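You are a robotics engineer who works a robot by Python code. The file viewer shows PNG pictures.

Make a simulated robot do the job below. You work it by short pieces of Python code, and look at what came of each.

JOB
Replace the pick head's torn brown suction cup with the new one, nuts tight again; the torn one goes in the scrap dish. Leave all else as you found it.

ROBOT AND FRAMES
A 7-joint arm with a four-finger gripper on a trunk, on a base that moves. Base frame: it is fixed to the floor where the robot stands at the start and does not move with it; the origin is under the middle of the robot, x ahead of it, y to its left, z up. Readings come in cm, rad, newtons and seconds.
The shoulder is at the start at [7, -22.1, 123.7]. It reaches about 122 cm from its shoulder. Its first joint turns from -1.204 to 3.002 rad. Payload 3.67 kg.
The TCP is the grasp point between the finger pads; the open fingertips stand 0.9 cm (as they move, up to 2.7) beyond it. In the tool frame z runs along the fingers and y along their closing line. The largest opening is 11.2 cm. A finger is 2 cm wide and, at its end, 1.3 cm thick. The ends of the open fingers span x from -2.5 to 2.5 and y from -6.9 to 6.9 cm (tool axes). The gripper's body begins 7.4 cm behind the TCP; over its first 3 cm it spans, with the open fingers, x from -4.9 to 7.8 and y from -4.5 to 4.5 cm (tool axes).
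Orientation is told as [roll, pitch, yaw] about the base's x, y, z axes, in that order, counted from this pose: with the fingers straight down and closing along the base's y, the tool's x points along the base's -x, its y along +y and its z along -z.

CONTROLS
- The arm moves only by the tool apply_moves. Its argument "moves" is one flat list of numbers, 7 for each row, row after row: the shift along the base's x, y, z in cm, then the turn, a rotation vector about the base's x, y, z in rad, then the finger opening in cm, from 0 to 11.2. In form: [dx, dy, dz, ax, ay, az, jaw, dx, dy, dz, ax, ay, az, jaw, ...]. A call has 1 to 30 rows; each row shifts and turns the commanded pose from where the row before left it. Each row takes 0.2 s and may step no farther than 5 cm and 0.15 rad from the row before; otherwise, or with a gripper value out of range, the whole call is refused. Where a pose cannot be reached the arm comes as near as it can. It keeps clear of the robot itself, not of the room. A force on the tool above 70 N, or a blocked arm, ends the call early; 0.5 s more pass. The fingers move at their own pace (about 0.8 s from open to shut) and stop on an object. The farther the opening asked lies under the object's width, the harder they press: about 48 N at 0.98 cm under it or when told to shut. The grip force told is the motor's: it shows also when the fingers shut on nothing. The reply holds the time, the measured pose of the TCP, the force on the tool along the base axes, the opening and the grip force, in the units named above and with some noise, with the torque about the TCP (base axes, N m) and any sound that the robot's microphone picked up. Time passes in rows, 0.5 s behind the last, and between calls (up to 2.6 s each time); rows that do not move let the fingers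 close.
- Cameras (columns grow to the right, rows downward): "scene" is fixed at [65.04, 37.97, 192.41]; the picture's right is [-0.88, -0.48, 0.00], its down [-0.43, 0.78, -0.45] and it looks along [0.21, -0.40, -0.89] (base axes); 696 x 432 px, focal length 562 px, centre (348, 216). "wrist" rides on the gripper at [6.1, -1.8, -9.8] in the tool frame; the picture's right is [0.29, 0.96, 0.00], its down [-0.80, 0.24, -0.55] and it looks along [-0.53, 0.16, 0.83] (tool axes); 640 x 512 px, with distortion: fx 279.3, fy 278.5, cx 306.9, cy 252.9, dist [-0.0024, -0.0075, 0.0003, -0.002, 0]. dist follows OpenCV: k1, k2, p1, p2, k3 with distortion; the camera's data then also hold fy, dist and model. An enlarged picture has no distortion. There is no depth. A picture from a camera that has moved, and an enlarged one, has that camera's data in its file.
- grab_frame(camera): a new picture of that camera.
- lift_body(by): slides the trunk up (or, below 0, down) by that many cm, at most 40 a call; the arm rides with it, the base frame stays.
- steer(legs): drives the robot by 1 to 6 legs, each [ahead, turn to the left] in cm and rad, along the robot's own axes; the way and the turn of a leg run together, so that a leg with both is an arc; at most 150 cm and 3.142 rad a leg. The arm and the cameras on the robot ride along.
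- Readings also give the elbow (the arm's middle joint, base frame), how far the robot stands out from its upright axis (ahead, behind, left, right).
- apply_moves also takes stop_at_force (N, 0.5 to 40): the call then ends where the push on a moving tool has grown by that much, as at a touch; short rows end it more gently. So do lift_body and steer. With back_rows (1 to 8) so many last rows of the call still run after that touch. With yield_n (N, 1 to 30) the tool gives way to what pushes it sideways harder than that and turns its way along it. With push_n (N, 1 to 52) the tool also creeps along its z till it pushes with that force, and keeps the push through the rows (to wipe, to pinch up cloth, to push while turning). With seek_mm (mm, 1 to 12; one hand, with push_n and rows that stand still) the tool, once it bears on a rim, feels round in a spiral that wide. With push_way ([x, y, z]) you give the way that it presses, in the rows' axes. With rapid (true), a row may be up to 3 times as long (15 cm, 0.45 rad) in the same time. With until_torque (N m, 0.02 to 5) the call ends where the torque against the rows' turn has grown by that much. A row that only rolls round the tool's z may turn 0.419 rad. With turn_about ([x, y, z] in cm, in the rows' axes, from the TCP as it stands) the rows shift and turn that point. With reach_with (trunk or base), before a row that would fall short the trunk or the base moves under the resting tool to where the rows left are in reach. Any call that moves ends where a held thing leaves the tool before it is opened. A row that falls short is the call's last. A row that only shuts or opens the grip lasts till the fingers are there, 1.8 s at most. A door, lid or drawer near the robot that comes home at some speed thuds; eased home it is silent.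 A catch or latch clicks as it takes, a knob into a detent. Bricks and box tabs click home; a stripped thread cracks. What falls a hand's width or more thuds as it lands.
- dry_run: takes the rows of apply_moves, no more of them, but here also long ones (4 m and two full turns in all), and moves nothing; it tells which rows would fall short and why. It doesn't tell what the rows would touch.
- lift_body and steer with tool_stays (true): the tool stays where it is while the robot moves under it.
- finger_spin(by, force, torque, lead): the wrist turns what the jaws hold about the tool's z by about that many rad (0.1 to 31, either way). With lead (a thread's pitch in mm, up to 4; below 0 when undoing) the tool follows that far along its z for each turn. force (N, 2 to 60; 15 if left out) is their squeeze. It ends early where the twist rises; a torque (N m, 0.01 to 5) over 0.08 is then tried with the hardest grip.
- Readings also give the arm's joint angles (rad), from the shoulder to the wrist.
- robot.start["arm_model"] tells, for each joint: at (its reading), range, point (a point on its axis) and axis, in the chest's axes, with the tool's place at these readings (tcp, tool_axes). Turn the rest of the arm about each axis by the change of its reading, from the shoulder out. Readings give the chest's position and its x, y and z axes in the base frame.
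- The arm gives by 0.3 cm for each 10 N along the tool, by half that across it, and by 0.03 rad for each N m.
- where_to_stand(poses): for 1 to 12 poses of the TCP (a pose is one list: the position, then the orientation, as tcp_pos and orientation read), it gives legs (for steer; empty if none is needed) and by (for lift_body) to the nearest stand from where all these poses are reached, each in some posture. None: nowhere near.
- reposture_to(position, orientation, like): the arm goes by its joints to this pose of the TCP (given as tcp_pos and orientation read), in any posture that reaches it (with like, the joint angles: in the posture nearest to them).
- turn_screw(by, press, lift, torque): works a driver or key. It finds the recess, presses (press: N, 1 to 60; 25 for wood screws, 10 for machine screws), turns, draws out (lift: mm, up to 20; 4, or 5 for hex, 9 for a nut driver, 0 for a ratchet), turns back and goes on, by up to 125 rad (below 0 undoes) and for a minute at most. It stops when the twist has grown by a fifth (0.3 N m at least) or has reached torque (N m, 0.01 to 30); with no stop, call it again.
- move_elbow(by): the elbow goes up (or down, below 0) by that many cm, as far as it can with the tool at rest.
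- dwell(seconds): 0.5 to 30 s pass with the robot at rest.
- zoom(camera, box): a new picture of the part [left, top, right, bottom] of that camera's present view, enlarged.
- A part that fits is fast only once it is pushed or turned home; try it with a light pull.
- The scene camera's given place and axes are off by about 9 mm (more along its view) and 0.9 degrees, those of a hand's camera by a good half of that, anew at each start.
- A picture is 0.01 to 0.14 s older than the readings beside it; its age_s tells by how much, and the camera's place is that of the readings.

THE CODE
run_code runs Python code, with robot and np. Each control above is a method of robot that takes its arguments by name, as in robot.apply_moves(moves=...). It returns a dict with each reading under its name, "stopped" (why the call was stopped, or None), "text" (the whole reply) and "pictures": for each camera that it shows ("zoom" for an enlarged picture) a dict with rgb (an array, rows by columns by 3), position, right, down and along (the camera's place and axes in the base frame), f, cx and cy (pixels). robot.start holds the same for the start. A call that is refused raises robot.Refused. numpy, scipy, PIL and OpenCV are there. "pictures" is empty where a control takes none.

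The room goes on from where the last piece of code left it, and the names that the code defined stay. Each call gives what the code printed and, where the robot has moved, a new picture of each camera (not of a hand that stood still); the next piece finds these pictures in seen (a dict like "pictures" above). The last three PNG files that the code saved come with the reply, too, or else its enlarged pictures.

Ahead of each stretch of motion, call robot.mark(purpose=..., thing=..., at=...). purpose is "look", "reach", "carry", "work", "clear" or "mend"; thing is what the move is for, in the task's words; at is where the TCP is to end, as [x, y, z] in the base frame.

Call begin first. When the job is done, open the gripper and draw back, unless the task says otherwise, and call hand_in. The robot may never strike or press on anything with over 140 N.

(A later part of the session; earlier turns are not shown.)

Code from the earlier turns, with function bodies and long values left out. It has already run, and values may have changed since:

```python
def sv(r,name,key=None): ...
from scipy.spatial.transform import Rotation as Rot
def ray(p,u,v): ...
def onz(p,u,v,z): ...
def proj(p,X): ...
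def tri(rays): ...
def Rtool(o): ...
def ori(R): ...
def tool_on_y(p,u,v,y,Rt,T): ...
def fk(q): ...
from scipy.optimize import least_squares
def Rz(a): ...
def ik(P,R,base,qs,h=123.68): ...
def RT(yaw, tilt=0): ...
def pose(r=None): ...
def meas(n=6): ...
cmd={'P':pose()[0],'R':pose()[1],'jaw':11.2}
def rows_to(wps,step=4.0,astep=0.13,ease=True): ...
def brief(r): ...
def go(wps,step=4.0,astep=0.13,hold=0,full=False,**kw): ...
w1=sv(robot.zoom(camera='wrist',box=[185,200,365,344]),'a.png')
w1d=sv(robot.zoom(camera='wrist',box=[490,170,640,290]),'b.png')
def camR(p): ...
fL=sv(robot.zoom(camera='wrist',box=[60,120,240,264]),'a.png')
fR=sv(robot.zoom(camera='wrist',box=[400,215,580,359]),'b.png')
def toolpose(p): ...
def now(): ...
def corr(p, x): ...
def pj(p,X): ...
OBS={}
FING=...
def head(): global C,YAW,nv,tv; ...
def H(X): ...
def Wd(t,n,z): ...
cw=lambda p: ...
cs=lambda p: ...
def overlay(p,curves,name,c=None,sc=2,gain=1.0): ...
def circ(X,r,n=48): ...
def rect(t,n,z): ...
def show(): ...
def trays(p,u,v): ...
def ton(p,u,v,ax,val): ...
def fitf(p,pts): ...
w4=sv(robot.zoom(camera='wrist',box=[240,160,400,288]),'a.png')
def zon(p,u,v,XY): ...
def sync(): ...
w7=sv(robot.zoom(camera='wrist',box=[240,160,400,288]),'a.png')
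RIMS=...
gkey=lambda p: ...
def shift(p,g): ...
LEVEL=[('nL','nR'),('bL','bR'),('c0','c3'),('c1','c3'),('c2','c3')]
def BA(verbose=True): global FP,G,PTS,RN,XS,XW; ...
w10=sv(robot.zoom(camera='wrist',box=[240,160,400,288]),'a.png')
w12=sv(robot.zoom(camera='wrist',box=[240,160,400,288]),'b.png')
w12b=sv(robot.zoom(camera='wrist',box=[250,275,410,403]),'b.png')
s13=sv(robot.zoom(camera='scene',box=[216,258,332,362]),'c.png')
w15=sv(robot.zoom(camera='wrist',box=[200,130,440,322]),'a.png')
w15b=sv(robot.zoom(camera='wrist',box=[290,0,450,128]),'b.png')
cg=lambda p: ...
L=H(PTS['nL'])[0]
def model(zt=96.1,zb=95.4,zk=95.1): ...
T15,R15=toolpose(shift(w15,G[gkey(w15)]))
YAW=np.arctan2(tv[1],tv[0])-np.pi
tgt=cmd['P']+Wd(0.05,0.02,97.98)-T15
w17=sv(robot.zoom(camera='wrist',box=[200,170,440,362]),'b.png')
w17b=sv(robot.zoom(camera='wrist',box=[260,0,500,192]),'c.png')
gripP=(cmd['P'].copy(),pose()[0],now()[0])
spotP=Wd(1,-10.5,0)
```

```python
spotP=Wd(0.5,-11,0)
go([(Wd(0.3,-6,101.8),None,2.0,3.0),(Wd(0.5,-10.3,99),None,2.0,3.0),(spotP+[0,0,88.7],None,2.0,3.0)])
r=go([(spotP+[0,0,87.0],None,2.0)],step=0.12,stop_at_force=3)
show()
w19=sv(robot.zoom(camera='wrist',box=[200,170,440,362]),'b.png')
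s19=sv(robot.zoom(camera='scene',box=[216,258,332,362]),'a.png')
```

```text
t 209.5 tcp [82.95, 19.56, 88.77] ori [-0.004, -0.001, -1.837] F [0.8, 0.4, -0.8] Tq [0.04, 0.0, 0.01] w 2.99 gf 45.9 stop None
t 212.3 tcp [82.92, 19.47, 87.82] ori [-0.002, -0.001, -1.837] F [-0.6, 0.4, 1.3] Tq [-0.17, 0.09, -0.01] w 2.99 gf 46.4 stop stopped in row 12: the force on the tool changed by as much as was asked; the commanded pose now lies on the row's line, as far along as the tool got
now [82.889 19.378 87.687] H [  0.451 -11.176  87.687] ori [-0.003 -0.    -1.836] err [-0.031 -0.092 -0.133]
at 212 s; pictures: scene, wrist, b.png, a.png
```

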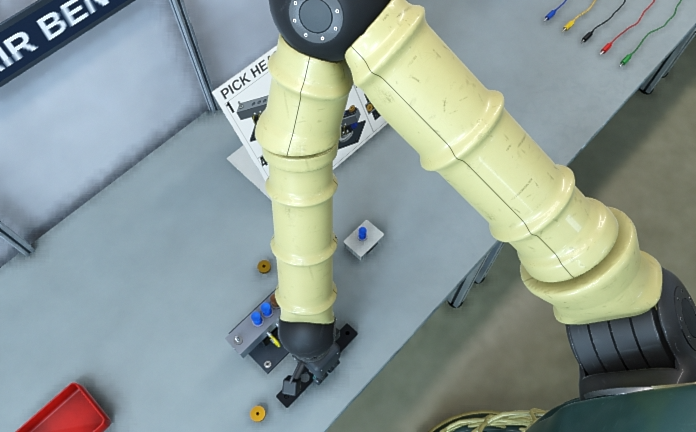

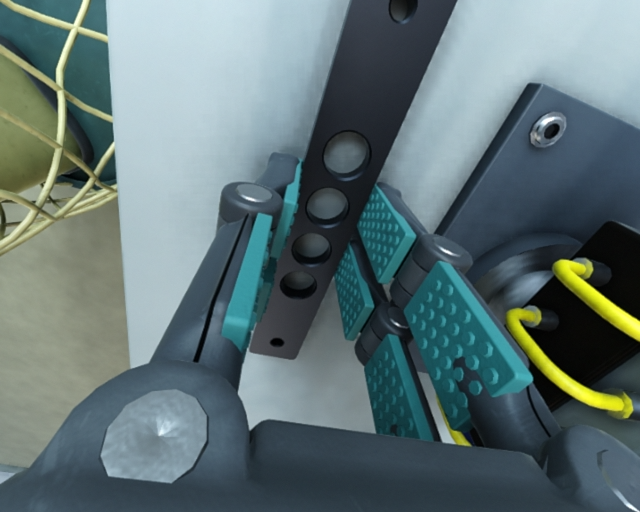

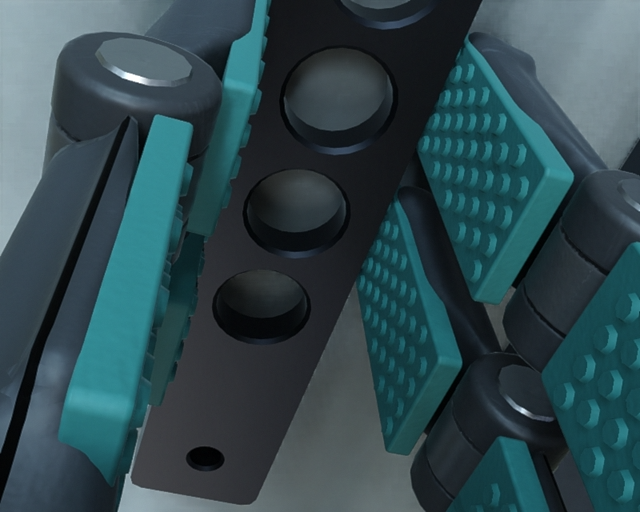

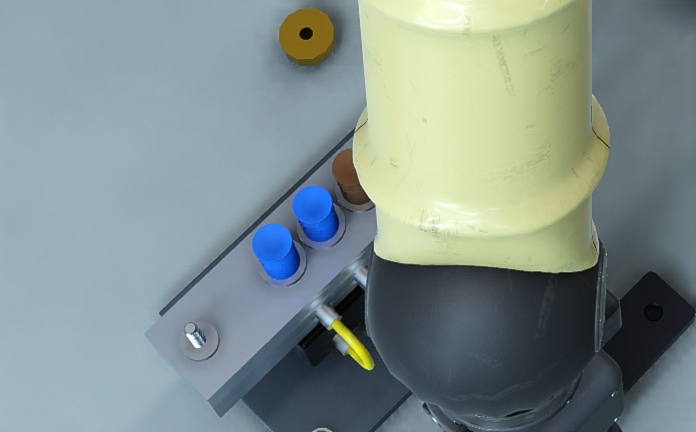

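```python
cmd['P']=spotP+[0,0,87.72];cmd['R']=RT(YAW);putP=cmd['P'].copy()
TH=0.70
KT=np.array([2.5,0,2.56])
def cup_pose(top,yaw,up=0):
    R=RT(yaw,TH);h=Rz(yaw)@np.array([-1.,0,0])
    return np.array(top)+0.25*h+[0,0,-1.55+up]-R@KT,R
Pb,Rb=cup_pose(PTS['c1'],YAW);print(Pb,H(Pb),Rb)
CUPT=Rb.T@(PTS['c1']-Pb);print('cup top in tool',CUPT)
sd=sv(robot.zoom(camera='scene',box=[0,340,150,432]),'c.png')
X,e=tri([ray(cg(w1d),128,258),ray(cs(sd),480,378)]);print(X,e)
dc=[onz(cg(w1d),*uv,X[2]) for uv in [(128,258),(568,108),(527,335)]];print(dc,[H(x) for x in dc]);DISH=(dc[0]+dc[2])/2;print(DISH,H(DISH))
Pd,Rd=cup_pose(DISH*[1,1,0]+[0,0,90.5],YAW)
Pn,Rn=cup_pose(PTS['new'],YAW-0.7)
def dry(wps):
    P,R=cmd['P'].copy(),cmd['R'].copy();rows=[]
    for P1,R1 in wps:
        R1=R if R1 is None else R1
        rows+=list(np.array(P1)-P)+list(Rot.from_matrix(R1@R.T).as_rotvec())+[3.0];P,R=np.array(P1),R1
    print(robot.dry_run(moves=[float(x) for x in rows])['text'])
dry([(spotP+[0,0,101],None),(Pb+[0,0,4],Rb),(Pb,Rb),(Pb+[0,0,6],Rb),(Pd+[0,0,8],Rd),(Pd,Rd),(Pd+[0,0,12],Rd),(Pn+[0,0,14],Rn),(Pn,Rn),(Pn+[0,0,14],Rn),(Pb+[0,0,6],Rb),(Pb,Rb)])
```

```text
[93.253 14.904 99.951] [-1.103  0.005 99.951] [[ 0.204  0.964 -0.171]
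 [ 0.737 -0.266 -0.621]
 [-0.644  0.    -0.765]]
cup top in tool [1.31  0.    1.536]
[110.979  45.765  87.911] [0.012944796027985832, 0.012944796027995097]
[array([110.973,  45.776,  87.911]), array([114.446,  57.975,  87.911]), array([123.45 ,  55.538,  87.911])] [array([33.372,  8.869, 87.911]), array([46.056,  8.97 , 87.911]), array([46.103, 18.297, 87.911])]
[117.212  50.657  87.911] [39.738 13.583 87.911]
every row is in reach
at 212 s; pictures: scene, wrist, c.png
```

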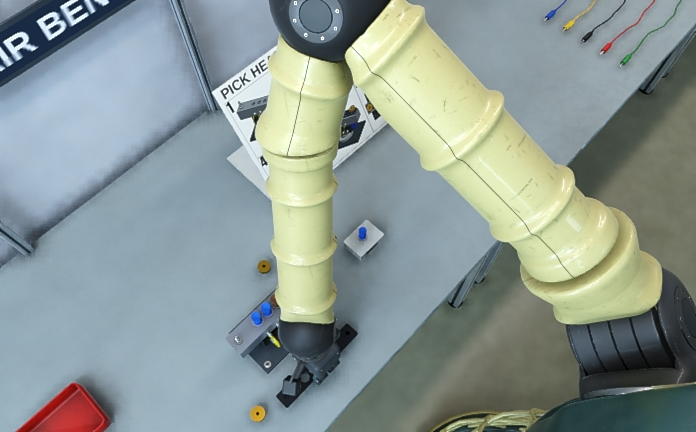

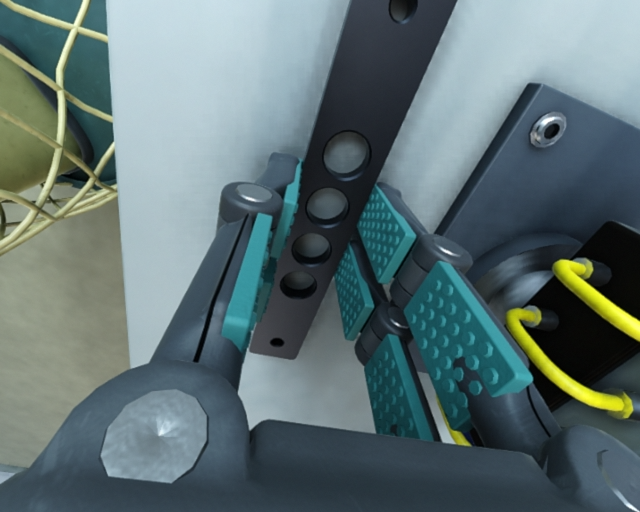

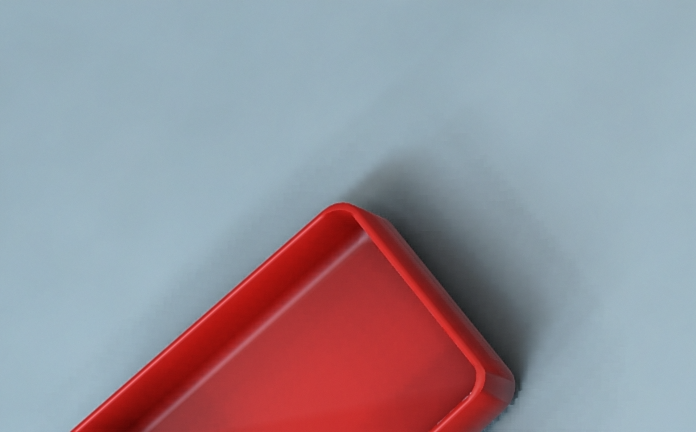

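```python
robot.mark(purpose='clear',thing='retaining plate',at=list(spotP+[0,0,91.7]))
go([(cmd['P'],None,4.2),(spotP+[0,0,91.7],None,4.2,2.0)])
w20=robot.zoom(camera='wrist',box=[200,130,440,322])['pictures']['zoom']
w20b=robot.zoom(camera='wrist',box=[260,0,500,192])['pictures']['zoom']
robot.mark(purpose='reach',thing='torn brown suction cup',at=list(Pb))
r=go([(spotP+[0,0,99.5],RT(YAW,0.15),3.2),(Wd(-0.4,-6,103.5),RT(YAW,0.45),3.2,2.5),(Pb+[0,0,2.7],Rb,3.2,2.0)])
print(r['joint angles']);show()
w21=sv(robot.zoom(camera='wrist',box=[250,90,450,250]),'a.png')
w21b=sv(robot.zoom(camera='wrist',box=[280,0,480,160]),'b.png')
s21=sv(robot.zoom(camera='scene',box=[216,258,332,362]),'c.png')
```

```text
t 214.1 tcp [83.03, 19.56, 91.54] ori [-0.002, -0.001, -1.837] F [0.5, 0.4, -0.5] Tq [0.01, 0.01, -0.02] w 4.16 gf 0.0 stop None
t 216.2 tcp [93.12, 15.21, 102.62] ori [-0.01, -0.701, -1.835] F [1.1, 0.1, 0.2] Tq [-0.02, 0.0, 0.02] w 3.17 gf 0.1 stop None
[2.419, 0.314, 0.279, 2.066, 2.218, 1.269, -0.07]
now [ 93.35  15.02 102.63] H [ -0.966   0.068 102.63 ] ori [-0.01  -0.702 -1.832] err [ 0.097  0.115 -0.021]
at 216 s; pictures: scene, wrist, a.png, b.png, c.png
```

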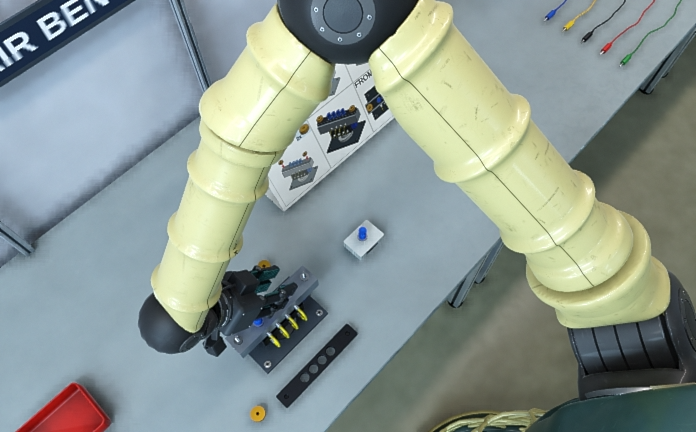

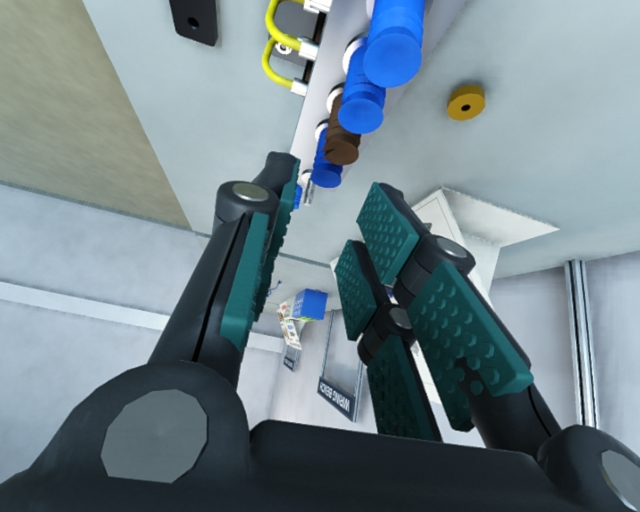

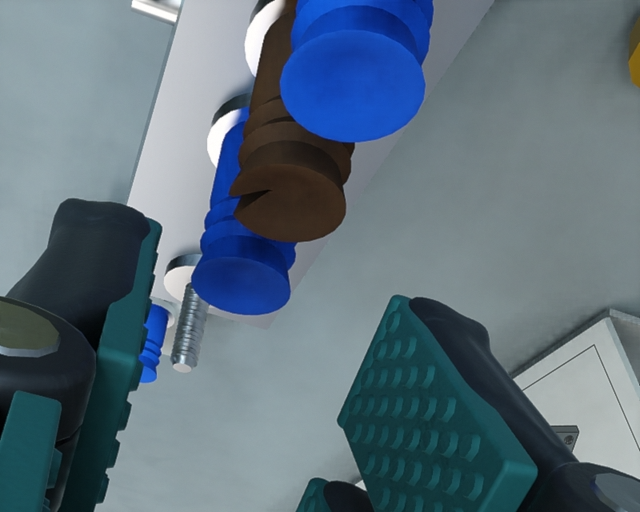

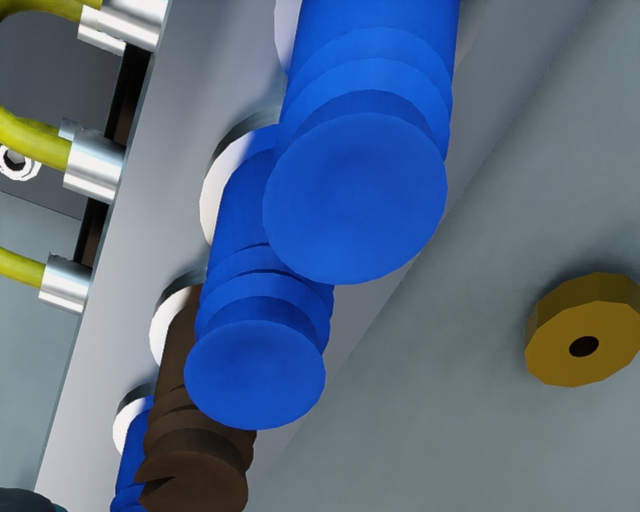

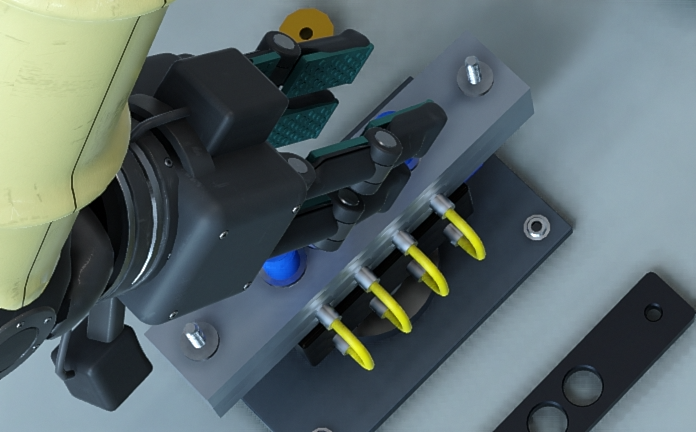

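```python
import inspect
def pjc(p,X,r,axis=np.array([0,0,1.])):
    Rc=np.array([p['right'],p['down'],p['along']]);d=Rc@(np.array(X)-p['position']);z=Rc@axis
    c=d*d[2]-r*r*(np.array([0,0,1.])-z*z[2]);return np.array([p['cx']+p['f']*c[0]/c[2],p['cy']+p['f']*c[1]/c[2]])
RAD=lambda k:0.85 if k in('c0','c1','c2','c3','new') else 0.0
def BA(verbose=True):
    global XW,XS,PTS,FP,G,RN
    names=sorted({k for _,_,o in OBS.values() for k in o});groups=[]
    for c,p,o in OBS.values():
        if c=='w' and gkey(p) not in groups: groups.append(gkey(p))
    X0={k:PTS[k] if k in PTS else tri([ray((cw if c=='w' else cs)(p),*o[k]) for c,p,o in OBS.values() if k in o])[0] for k in names}
    n0=20+6*len(groups)
    def f(x):
        xw,xs,fp,rn=x[:6],x[6:12],x[12:19],x[19];P=dict(zip(names,x[n0:].reshape(-1,3)));g=dict(zip(groups,x[20:n0].reshape(-1,6)))
        res=[xw[:3]/0.5,xw[3:]/0.007,xs[:3]/0.9,xs[3:]/0.012,(fp-[2.5,0.5,5.68,0.85,2.5,5.68,-4.2])/[0.06,0.08,0.15,0.1,0.2,0.3,1]]
        res+=[v/[.08,.08,.08,.002,.002,.002] for v in g.values()]
        for c,p,o in OBS.values():
            q=corr(shift(p,g[gkey(p)]),xw) if c=='w' else corr(p,xs)
            for k,uv in o.items(): res.append((pjc(q,P[k],RAD(k))-uv)/1.0)
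        for p,k,uvs in RIMS:
            q=corr(shift(p,g[gkey(p)]),xw)
            res.append(np.array([np.linalg.norm(onz(q,*uv,P[k][2])-P[k])-rn for uv in uvs])/0.02)
        T,R=toolpose(fL);qq={id(fL):corr(fL,xw),id(fR):corr(fR,xw)}
        for p,uv,t,sx,sy in FING:
            X=[sx*fp[4],sy*fp[5],fp[6]] if t=='b' else [sx*(fp[0] if t=='o' else fp[1]),sy*fp[2],fp[3]]
            res.append((pj(qq[id(p)],T+R@np.array(X))-uv)/3.0)
        res.append(np.array([P[a][2]-P[b][2] for a,b in LEVEL])/0.02)
        return np.concatenate(res)
    x0=np.r_[XW,XS,FP,RN,np.concatenate([G.get(g,np.zeros(6)) for g in groups]),np.concatenate([X0[k] for k in names])]
    s=least_squares(f,x0,x_scale='jac',max_nfev=5);x=s.x;sd=np.sqrt(np.diag(np.linalg.inv(s.jac.T@s.jac)))
    XW,XS,FP,RN=x[:6],x[6:12],x[12:19],x[19];PTS=dict(zip(names,x[n0:].reshape(-1,3)));G=dict(zip(groups,x[20:n0].reshape(-1,6)))
    head()
    if verbose:
        print('chi2',2*s.cost,len(s.fun)-len(x),'\nXW',XW,sd[:6],'\nXS',XS,'\nFP',FP,RN)
        for k,v in list(G.items())[-3:]: print(np.array(k),v)
        for i,k in enumerate(names): print(k,PTS[k],H(PTS[k]),sd[n0+3*i:n0+3+3*i])
    return s
LEVEL.append(('sL','sR'))
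OBS['w21']=('w',w21,{'c2':(352.5,85.5),'c1':(290,203),'c0':(241,285.5),'sR':(182,368)})
OBS['w21b']=('w',w21b,{'c3':(354.5,198.5),'bR':(15,160),'pR':(584,346)})
OBS['s19']=('s',s19,{'pR':(306,33)})
OBS['w17']=('w',w17,{'c2':(345,158.5),'c1':(299,279.5),'c0':(258.5,379.5),'sR':(197,506.5)})
OBS['w17b']=('w',w17b,{'bL':(52,102),'c3':(244,455.5)})
s=BA()
def truepose(p): return toolpose(shift(p,G[gkey(p)]))
T,R=truepose(w21);print(H(T),ori(R),'K',H(T+R@KT),'cup in tool',R.T@(PTS['c1']-T))
print('plate grip true',H(truepose(w17)[0]),ori(truepose(w17)[1]))
fitf(w21,[((393,295),FP[0],1),((337,422),FP[1],1),((311,479),-FP[1],1),((161,225),FP[0],-1)])
```

```text
chi2 71.57918312016827 167 
XW [-0.645 -0.124  0.896  0.001  0.005  0.002] [0.027 0.052 0.086 0.002 0.002 0.001] 
XS [-0.595 -0.909  1.709  0.009 -0.003  0.01 ] 
FP [ 2.513  0.482  5.647  0.803  2.504  5.753 -3.617] 1.3621195375301975
[ 91.25  14.72 109.15] [ 0.066 -0.032  0.021 -0.    -0.     0.   ]
[ 94.52  26.09 106.19] [-0.077  0.012 -0.009  0.002 -0.002 -0.   ]
[ 93.39  22.53 107.74] [ 0.075 -0.08   0.01   0.001 -0.    -0.   ]
bL [91.182 23.69  85.884] [ 6.827 -4.338 85.884] [0.038 0.048 0.107]
bR [87.566 10.561 85.884] [-6.791 -4.326 85.884] [0.038 0.046 0.107]
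c0 [92.655 12.722 97.878] [-3.352  0.003 97.878] [0.029 0.045 0.088]
c1 [93.274 14.888 97.865] [-1.1    0.023 97.865] [0.029 0.043 0.088]
c2 [93.84  17.07  97.881] [ 1.154 -0.013 97.881] [0.029 0.043 0.087]
c3 [94.44  19.243 97.876] [ 3.409 -0.014 97.876] [0.029 0.044 0.087]
hL [95.74  23.762 95.946] [ 8.11   0.035 95.946] [0.034 0.049 0.097]
nL [95.683 23.688 97.327] [ 8.024  0.    97.327] [0.032 0.049 0.094]
nR [91.408  8.22  97.328] [-8.024  0.    97.328] [0.032 0.053 0.094]
new [87.499 -7.391 89.691] [-24.113   0.391  89.691] [0.057 0.127 0.138]
pL [88.045 32.016 86.358] [14.016 -9.58  86.358] [0.056 0.066 0.147]
pR [102.172   7.378  86.05 ] [-5.968 10.6   86.05 ] [0.082 0.127 0.183]
sL [95.683 23.715 97.174] [ 8.05  -0.007 97.174] [0.032 0.048 0.093]
sR [91.394  8.245 97.182] [-8.004 -0.019 97.182] [0.032 0.053 0.093]
[ -0.962  -0.017 102.62 ] [-0.008 -0.699 -1.834] K [-0.696 -0.04  99.052] cup in tool [2.955 0.07  3.728]
plate grip true [ 0.144  0.025 97.948] [-0.002  0.    -1.836]
[1.616 2.568] [ 0.8 -0.8 -0.9  2.   1.  -0.8  1.3 -1.3]
at 216 s; pictures: none, as the robot has not moved
```

```python
def cup_pose(top,yaw,up=0):
    R=RT(yaw,TH);h=Rz(yaw)@np.array([-1.,0,0])
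    return np.array(top)+0.3*h+[0,0,-1.45+up]-R@KT,R
Pb,Rb=cup_pose(PTS['c1'],YAW)
def aim(P,R,T,Rt): return cmd['P']+(P-T),R@Rt.T@cmd['R']
Pc,Rc=aim(Pb,Rb,T,R)
go([(Pc,Rc,3.2)],step=0.5,stop_at_force=5)
show()
w22=sv(robot.zoom(camera='wrist',box=[260,120,440,264]),'a.png')
overlay(w22,[(circ(PTS['c%d'%i],0.85),'white') for i in range(4)],'b.png',sc=1)
```

```text
t 217.8 tcp [92.94, 14.91, 99.97] ori [0.012, -0.704, -1.847] F [0.4, 0.3, -0.3] Tq [0.01, 0.0, 0.0] w 3.17 gf 0.1 stop None
now [93.089 14.752 99.885] H [-1.28  -0.119 99.885] ori [ 0.012 -0.702 -1.846] err [-0.175 -0.045 -0.129]
at 218 s; pictures: scene, wrist, a.png, b.png
```

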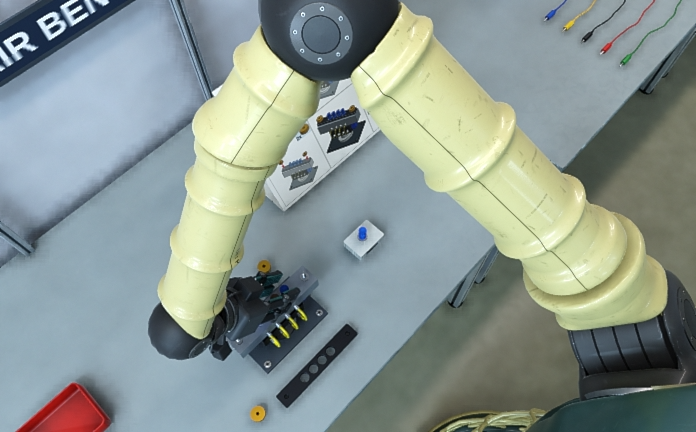

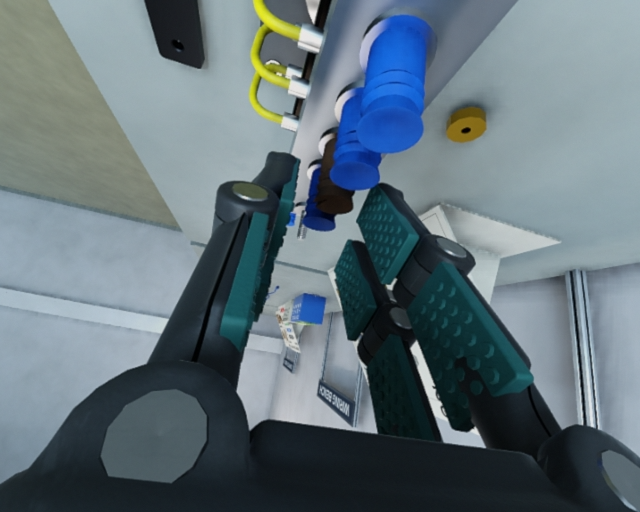

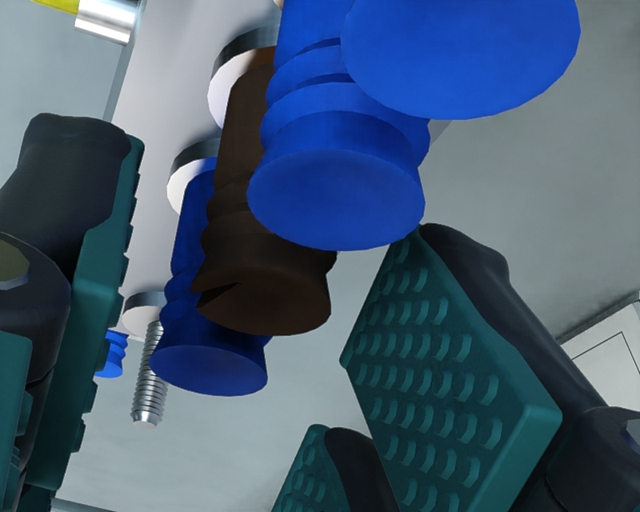

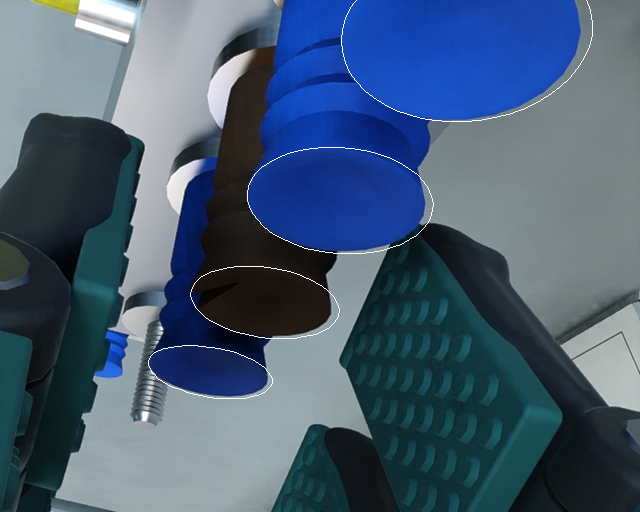

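```python
def pnp(views,verbose=True):
    def f(g):
        res=[g/[.08,.08,.08,.002,.002,.002]]
        for p,o in views:
            q=corr(shift(p,g),XW)
            for k,uv in o.items(): res.append((pjc(q,PTS[k],RAD(k))-uv)/1.3)
        return np.concatenate(res)
    s=least_squares(f,np.zeros(6),x_scale='jac');G[gkey(views[0][0])]=s.x
    T,R=truepose(views[0][0])
    if verbose: print('g',s.x,'res',s.fun.round(1),'\nH',H(T),'ori',ori(R))
    return T,R
w22b=sv(robot.zoom(camera='wrist',box=[320,60,500,204]),'b.png')
T,R=pnp([(w22,{'c2':(336,200),'c0':(209,370.5),'sR':(146,424),'c3':(459,35)})])
print('K',H(T+R@KT),'cup',R.T@(PTS['c1']-T))
go([(cmd['P']+Pb-T,None,2.2),(cmd['P']+Pb-T,None,0.9)],hold=2)
show()
w23=sv(robot.zoom(camera='wrist',box=[260,120,440,264]),'a.png')
w23b=sv(robot.zoom(camera='wrist',box=[320,60,500,204]),'b.png')
s23=sv(robot.zoom(camera='scene',box=[240,265,320,325]),'c.png')
```

```text
g [ 0.035  0.08   0.057 -0.001  0.    -0.001] res [ 0.4  1.   0.7 -0.4  0.1 -0.4 -0.1 -0.1 -0.4 -0.2 -0.1  0.7  0.4 -0. ] 
H [-1.194 -0.107 99.942] ori [ 0.012 -0.703 -1.847]
K [-0.942 -0.075 96.373] cup [1.415 0.111 1.524]
t 218.8 tcp [93.34, 14.82, 100.09] ori [0.001, -0.704, -1.84] F [-3.2, -1.0, 0.9] Tq [-0.01, 0.19, -0.02] w 1.61 gf 28.5 stop None
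now [ 93.347  14.75  100.111] H [ -1.214   0.129 100.111] ori [-0.001 -0.703 -1.838] err [-0.077 -0.139  0.055]
at 219 s; pictures: scene, wrist, a.png, b.png, c.png
```

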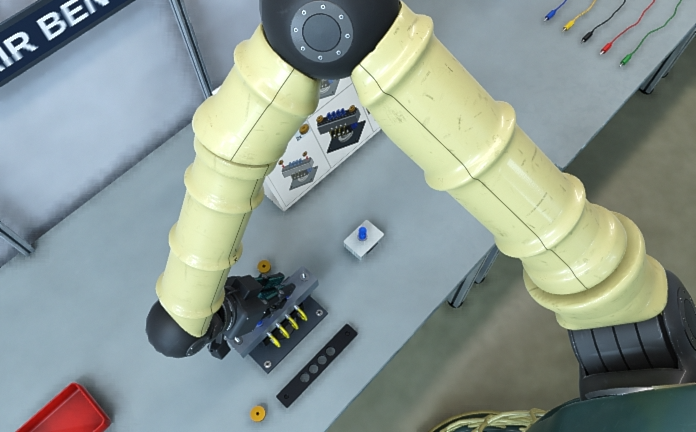

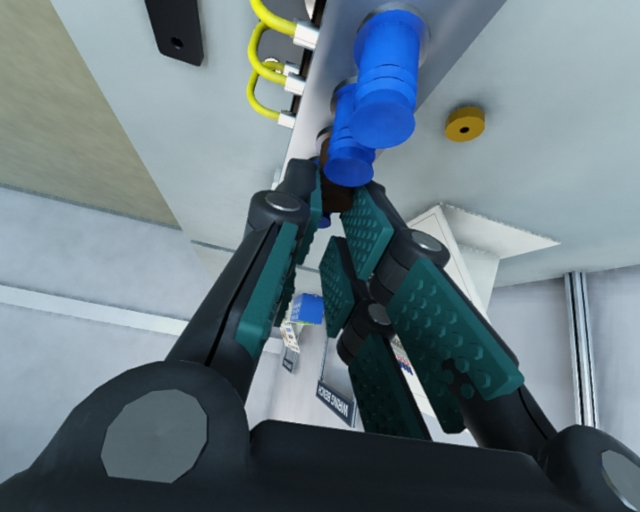

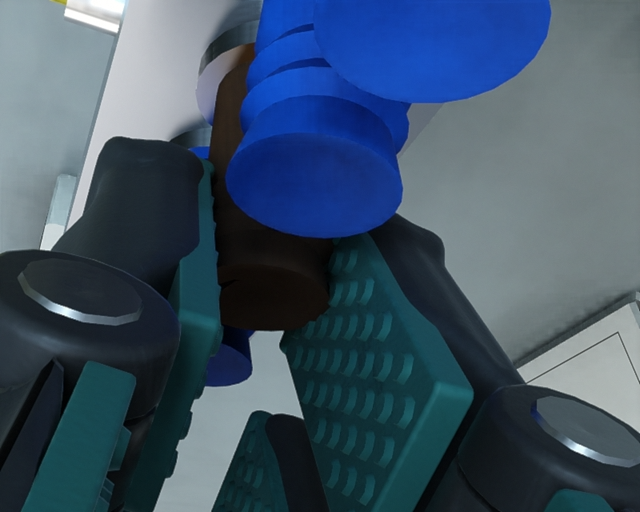

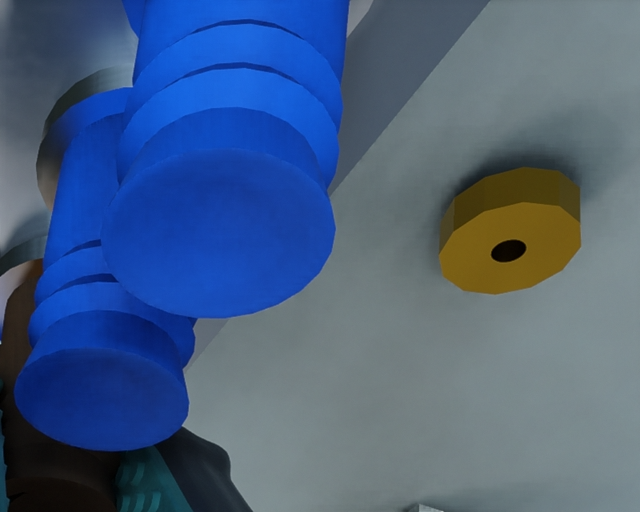

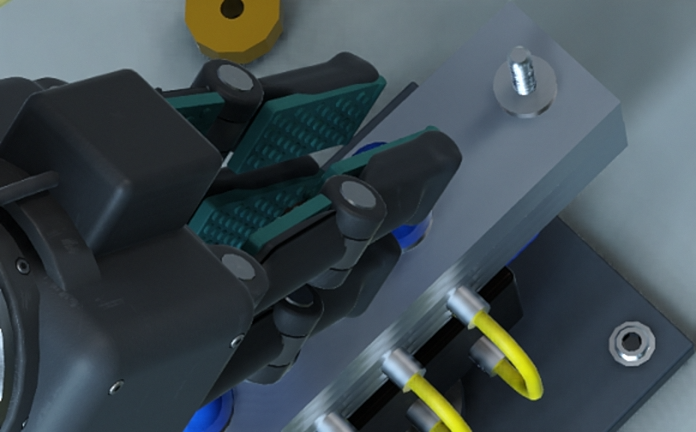

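```python
T23,R23=pnp([(w23,{'c2':(314,185)}),(w23b,{'c3':(218.5,233),'pR':(509,250.5)})])
Pd,Rd=cup_pose(DISH*[1,1,0]+[0,0,90.5],YAW)
robot.mark(purpose='carry',thing='torn brown suction cup',at=list(Pd))
P=cmd['P'].copy()
r=go([(P-0.08*nv+[0,0,0.2],None,0.9,0.3),(P-0.08*nv+[0,0,1.4],None,0.9,0.3),(P-0.08*nv+[0,0,5.6],None,0.9,0.48)],stop_at_force=15)
show()
w24=sv(robot.zoom(camera='wrist',box=[260,90,440,234]),'a.png')
w24b=sv(robot.zoom(camera='wrist',box=[270,0,470,160]),'b.png')
```

```text
g [ 0.014  0.061 -0.055  0.001 -0.     0.001] res [ 0.2  0.8 -0.7  0.3 -0.2  0.7  0.6  0.2 -0.6 -0.2  0.4 -0.2] 
H [ -1.151   0.127 100.056] ori [-0.    -0.702 -1.837]
t 222.1 tcp [93.0, 14.87, 105.71] ori [0.007, -0.701, -1.843] F [0.6, 0.4, 0.5] Tq [0.0, 0.02, 0.05] w 1.61 gf 27.4 stop None
now [ 93.322  14.94  105.681] H [ -1.037   0.055 105.681] ori [ 0.005 -0.701 -1.84 ] err [-0.024  0.029  0.025]
at 222 s; pictures: scene, wrist, a.png, b.png
```

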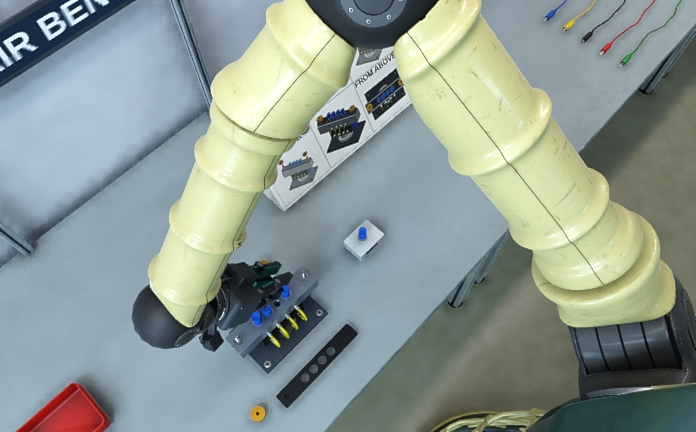

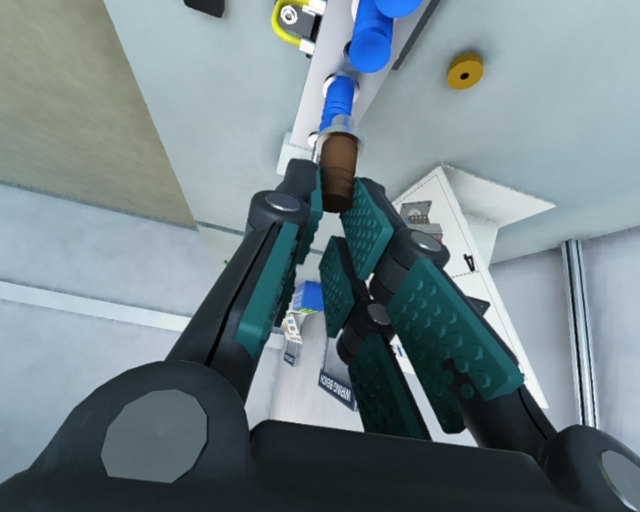

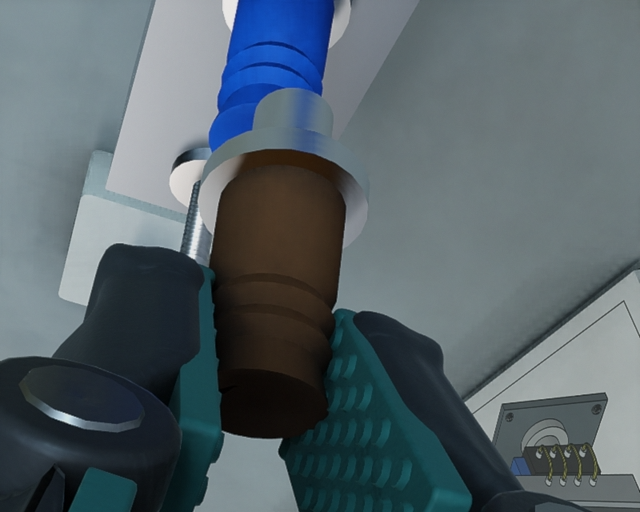

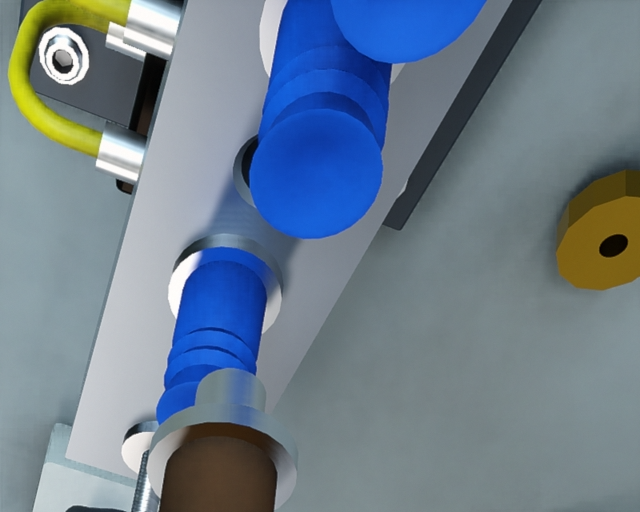

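```python
T24,R24=pnp([(w24b,{'c2':(316,173),'bR':(64,58),'pR':(613,245)})])
def cupcurves(top,ax,stem=1.3,rs=0.55):
    u=np.cross(ax,[1,0,0]);u/=np.linalg.norm(u);v=np.cross(ax,u)
    c=lambda d,r:[top-ax*d+r*(u*np.cos(a)+v*np.sin(a)) for a in np.linspace(0,2*np.pi,49)]
    return [(c(0,0.81),'white'),(c(2.7,1.05),'lime'),(c(3.0,1.05),'yellow'),(c(3.0+stem,rs),'red')]
cupB=R23.T@(PTS['c1']-T23);axB=R23.T@np.array([0,0,1.]);print(cupB,axB);cupB[1]=0
overlay(w24,cupcurves(T24+R24@cupB,R24@axB),'a.png',cg,gain=1.5)
overlay(w24b,cupcurves(PTS['c0'],np.array([0,0,1.]))+[(circ(PTS['c1']-[0,0,3.0],rr),'cyan') for rr in (0.6,0.75)],'b.png',cg,gain=1.5)
Pd,Rd=cup_pose(DISH*[1,1,0]+[0,0,90.0],YAW)
P=cmd['P'].copy()
r=go([(P+2*tv+[0,0,1.5],None,0.9),(Pd-6*tv-2*nv+[0,0,11],Rd,0.9),(Pd+[0,0,5],Rd,0.9,3.0),(Pd,Rd,0.9,1.5)])
print(r['joint angles']);show()
```

```text
g [-0.06  -0.026  0.013 -0.001 -0.     0.002] res [-0.7 -0.3  0.2 -0.6 -0.1  0.9 -0.4 -0.3  0.2  0.7  0.4 -0.1] 
H [ -1.078   0.005 105.694] ori [ 0.006 -0.702 -1.839]
[ 1.454 -0.103  1.64 ] [-0.646 -0.    -0.764]
t 226.0 tcp [117.17, 50.78, 92.08] ori [-0.002, -0.699, -1.837] F [1.1, 1.1, 0.4] Tq [-0.02, 0.0, 0.0] w 1.61 gf 27.9 stop None
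[1.665, -0.152, 0.452, 0.56, 2.347, 1.787, -0.459]
now [117.146  50.582  92.086] H [39.664 13.523 92.086] ori [-0.002 -0.7   -1.838] err [-0.076 -0.111 -0.032]
at 226 s; pictures: scene, wrist, a.png, b.png
```

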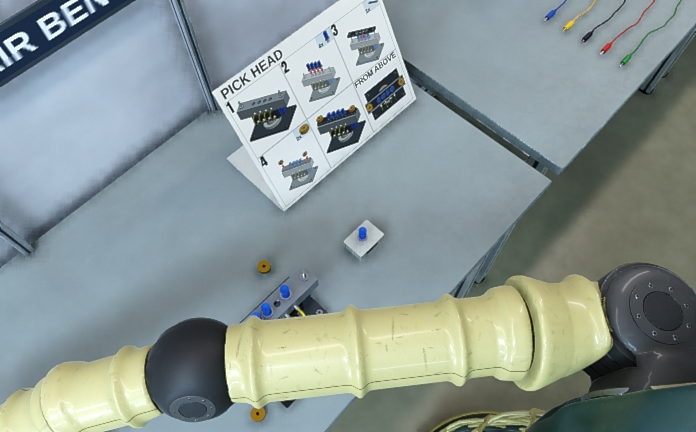

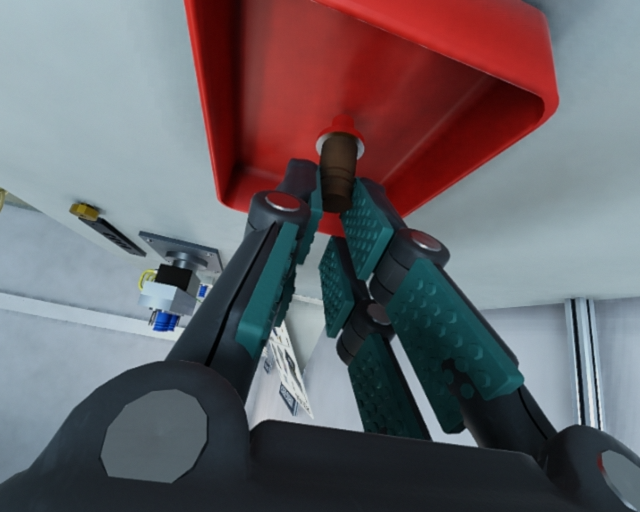

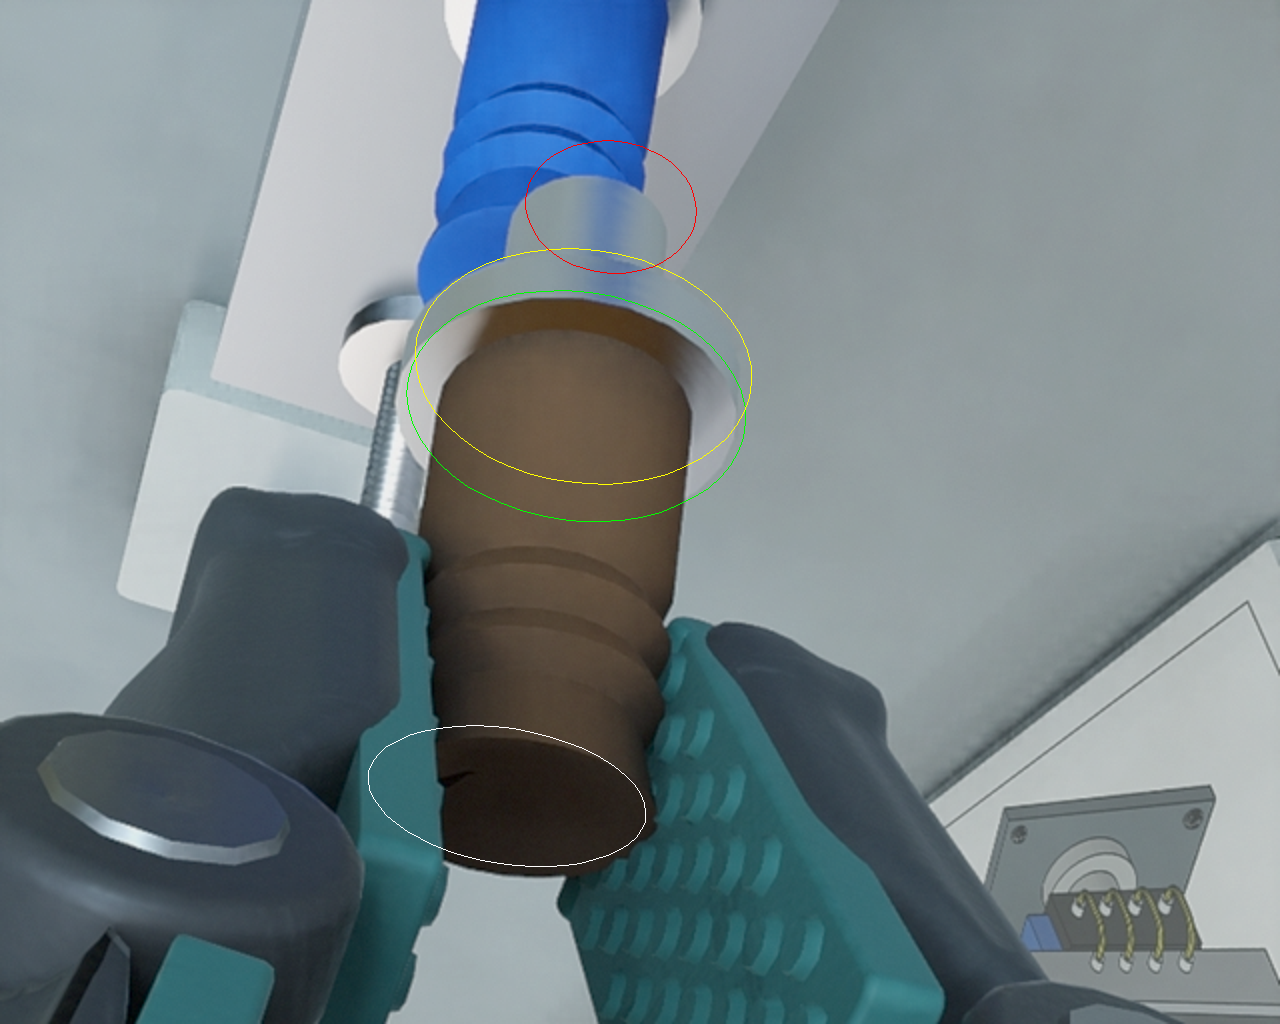

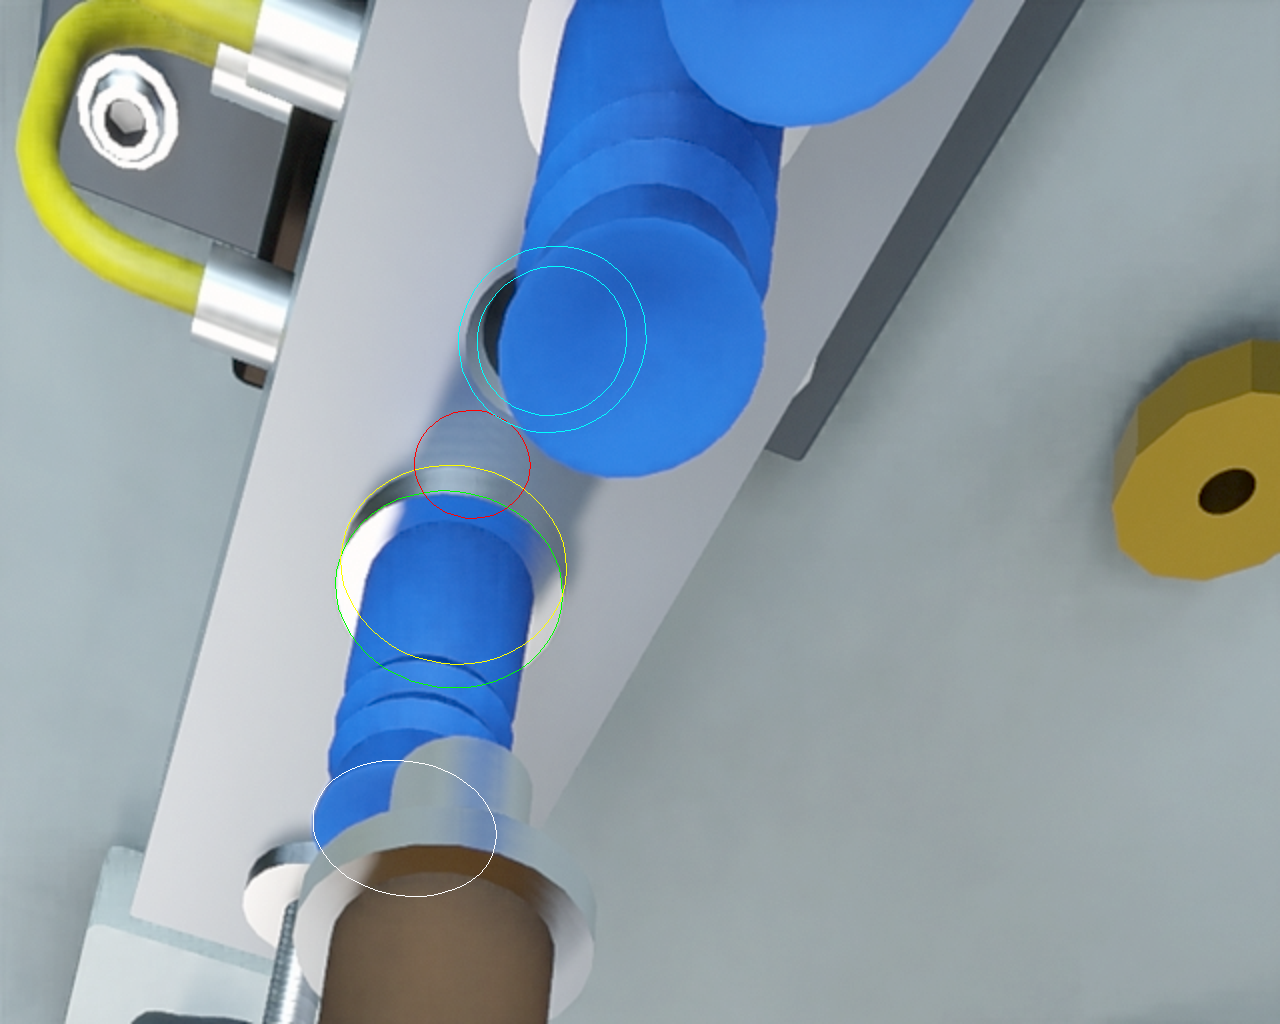

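```python
P=cmd['P'].copy()
go([(P-[0,0,0.55],None,0.9,0.28)],stop_at_force=3)
robot.mark(purpose='clear',thing='torn brown suction cup',at=list(P+[0,0,5]))
P=cmd['P'].copy()
go([(P,None,3.2),(P,None,3.2),(P+[0,0,5.5],None,3.2,2.0)])
w25=sv(robot.grab_frame(camera='wrist'),'c.png')
YN=YAW-0.7
Pn,Rn=cup_pose(PTS['new'],YN)
robot.mark(purpose='reach',thing='new suction cup',at=list(Pn))
r=go([(Wd(30,11.5,105),RT(YAW-0.1,TH),3.2),(Wd(-19,1.6,105),Rn,3.2),(Pn+[0,0,8],Rn,3.2,3.0),(Pn+[0,0,2.7],Rn,3.2,1.8)])
print(r['joint angles']);show()
w26=sv(robot.zoom(camera='wrist',box=[260,50,440,194]),'a.png')
s26=sv(robot.zoom(camera='scene',box=[300,190,400,270]),'b.png')
```

```text
t 227.3 tcp [117.03, 50.78, 91.65] ori [-0.001, -0.699, -1.837] F [-0.1, 1.2, 1.5] Tq [-0.01, 0.0, 0.0] w 1.61 gf 27.4 stop stopped in row 2: the force on the tool changed by as much as was asked; the commanded pose now lies on the row's line, as far along as the tool got
t 229.0 tcp [117.23, 50.79, 97.09] ori [-0.001, -0.699, -1.837] F [0.4, -0.3, -0.2] Tq [0.02, -0.03, 0.06] w 3.16 gf 0.1 stop None
t 234.2 tcp [87.56, -7.22, 94.56] ori [0.0, -0.703, -2.54] F [-0.5, 0.3, 0.4] Tq [-0.02, 0.01, 0.03] w 3.16 gf 0.1 stop None
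[2.499, 0.714, -0.124, 2.114, 2.21, 1.18, 0.194]
now [87.753 -7.28  94.414] H [-23.937   0.607  94.414] ori [-0.001 -0.702 -2.54 ] err [ 0.224  0.09  -0.096]
at 234 s; pictures: scene, wrist, c.png, a.png, b.png
```

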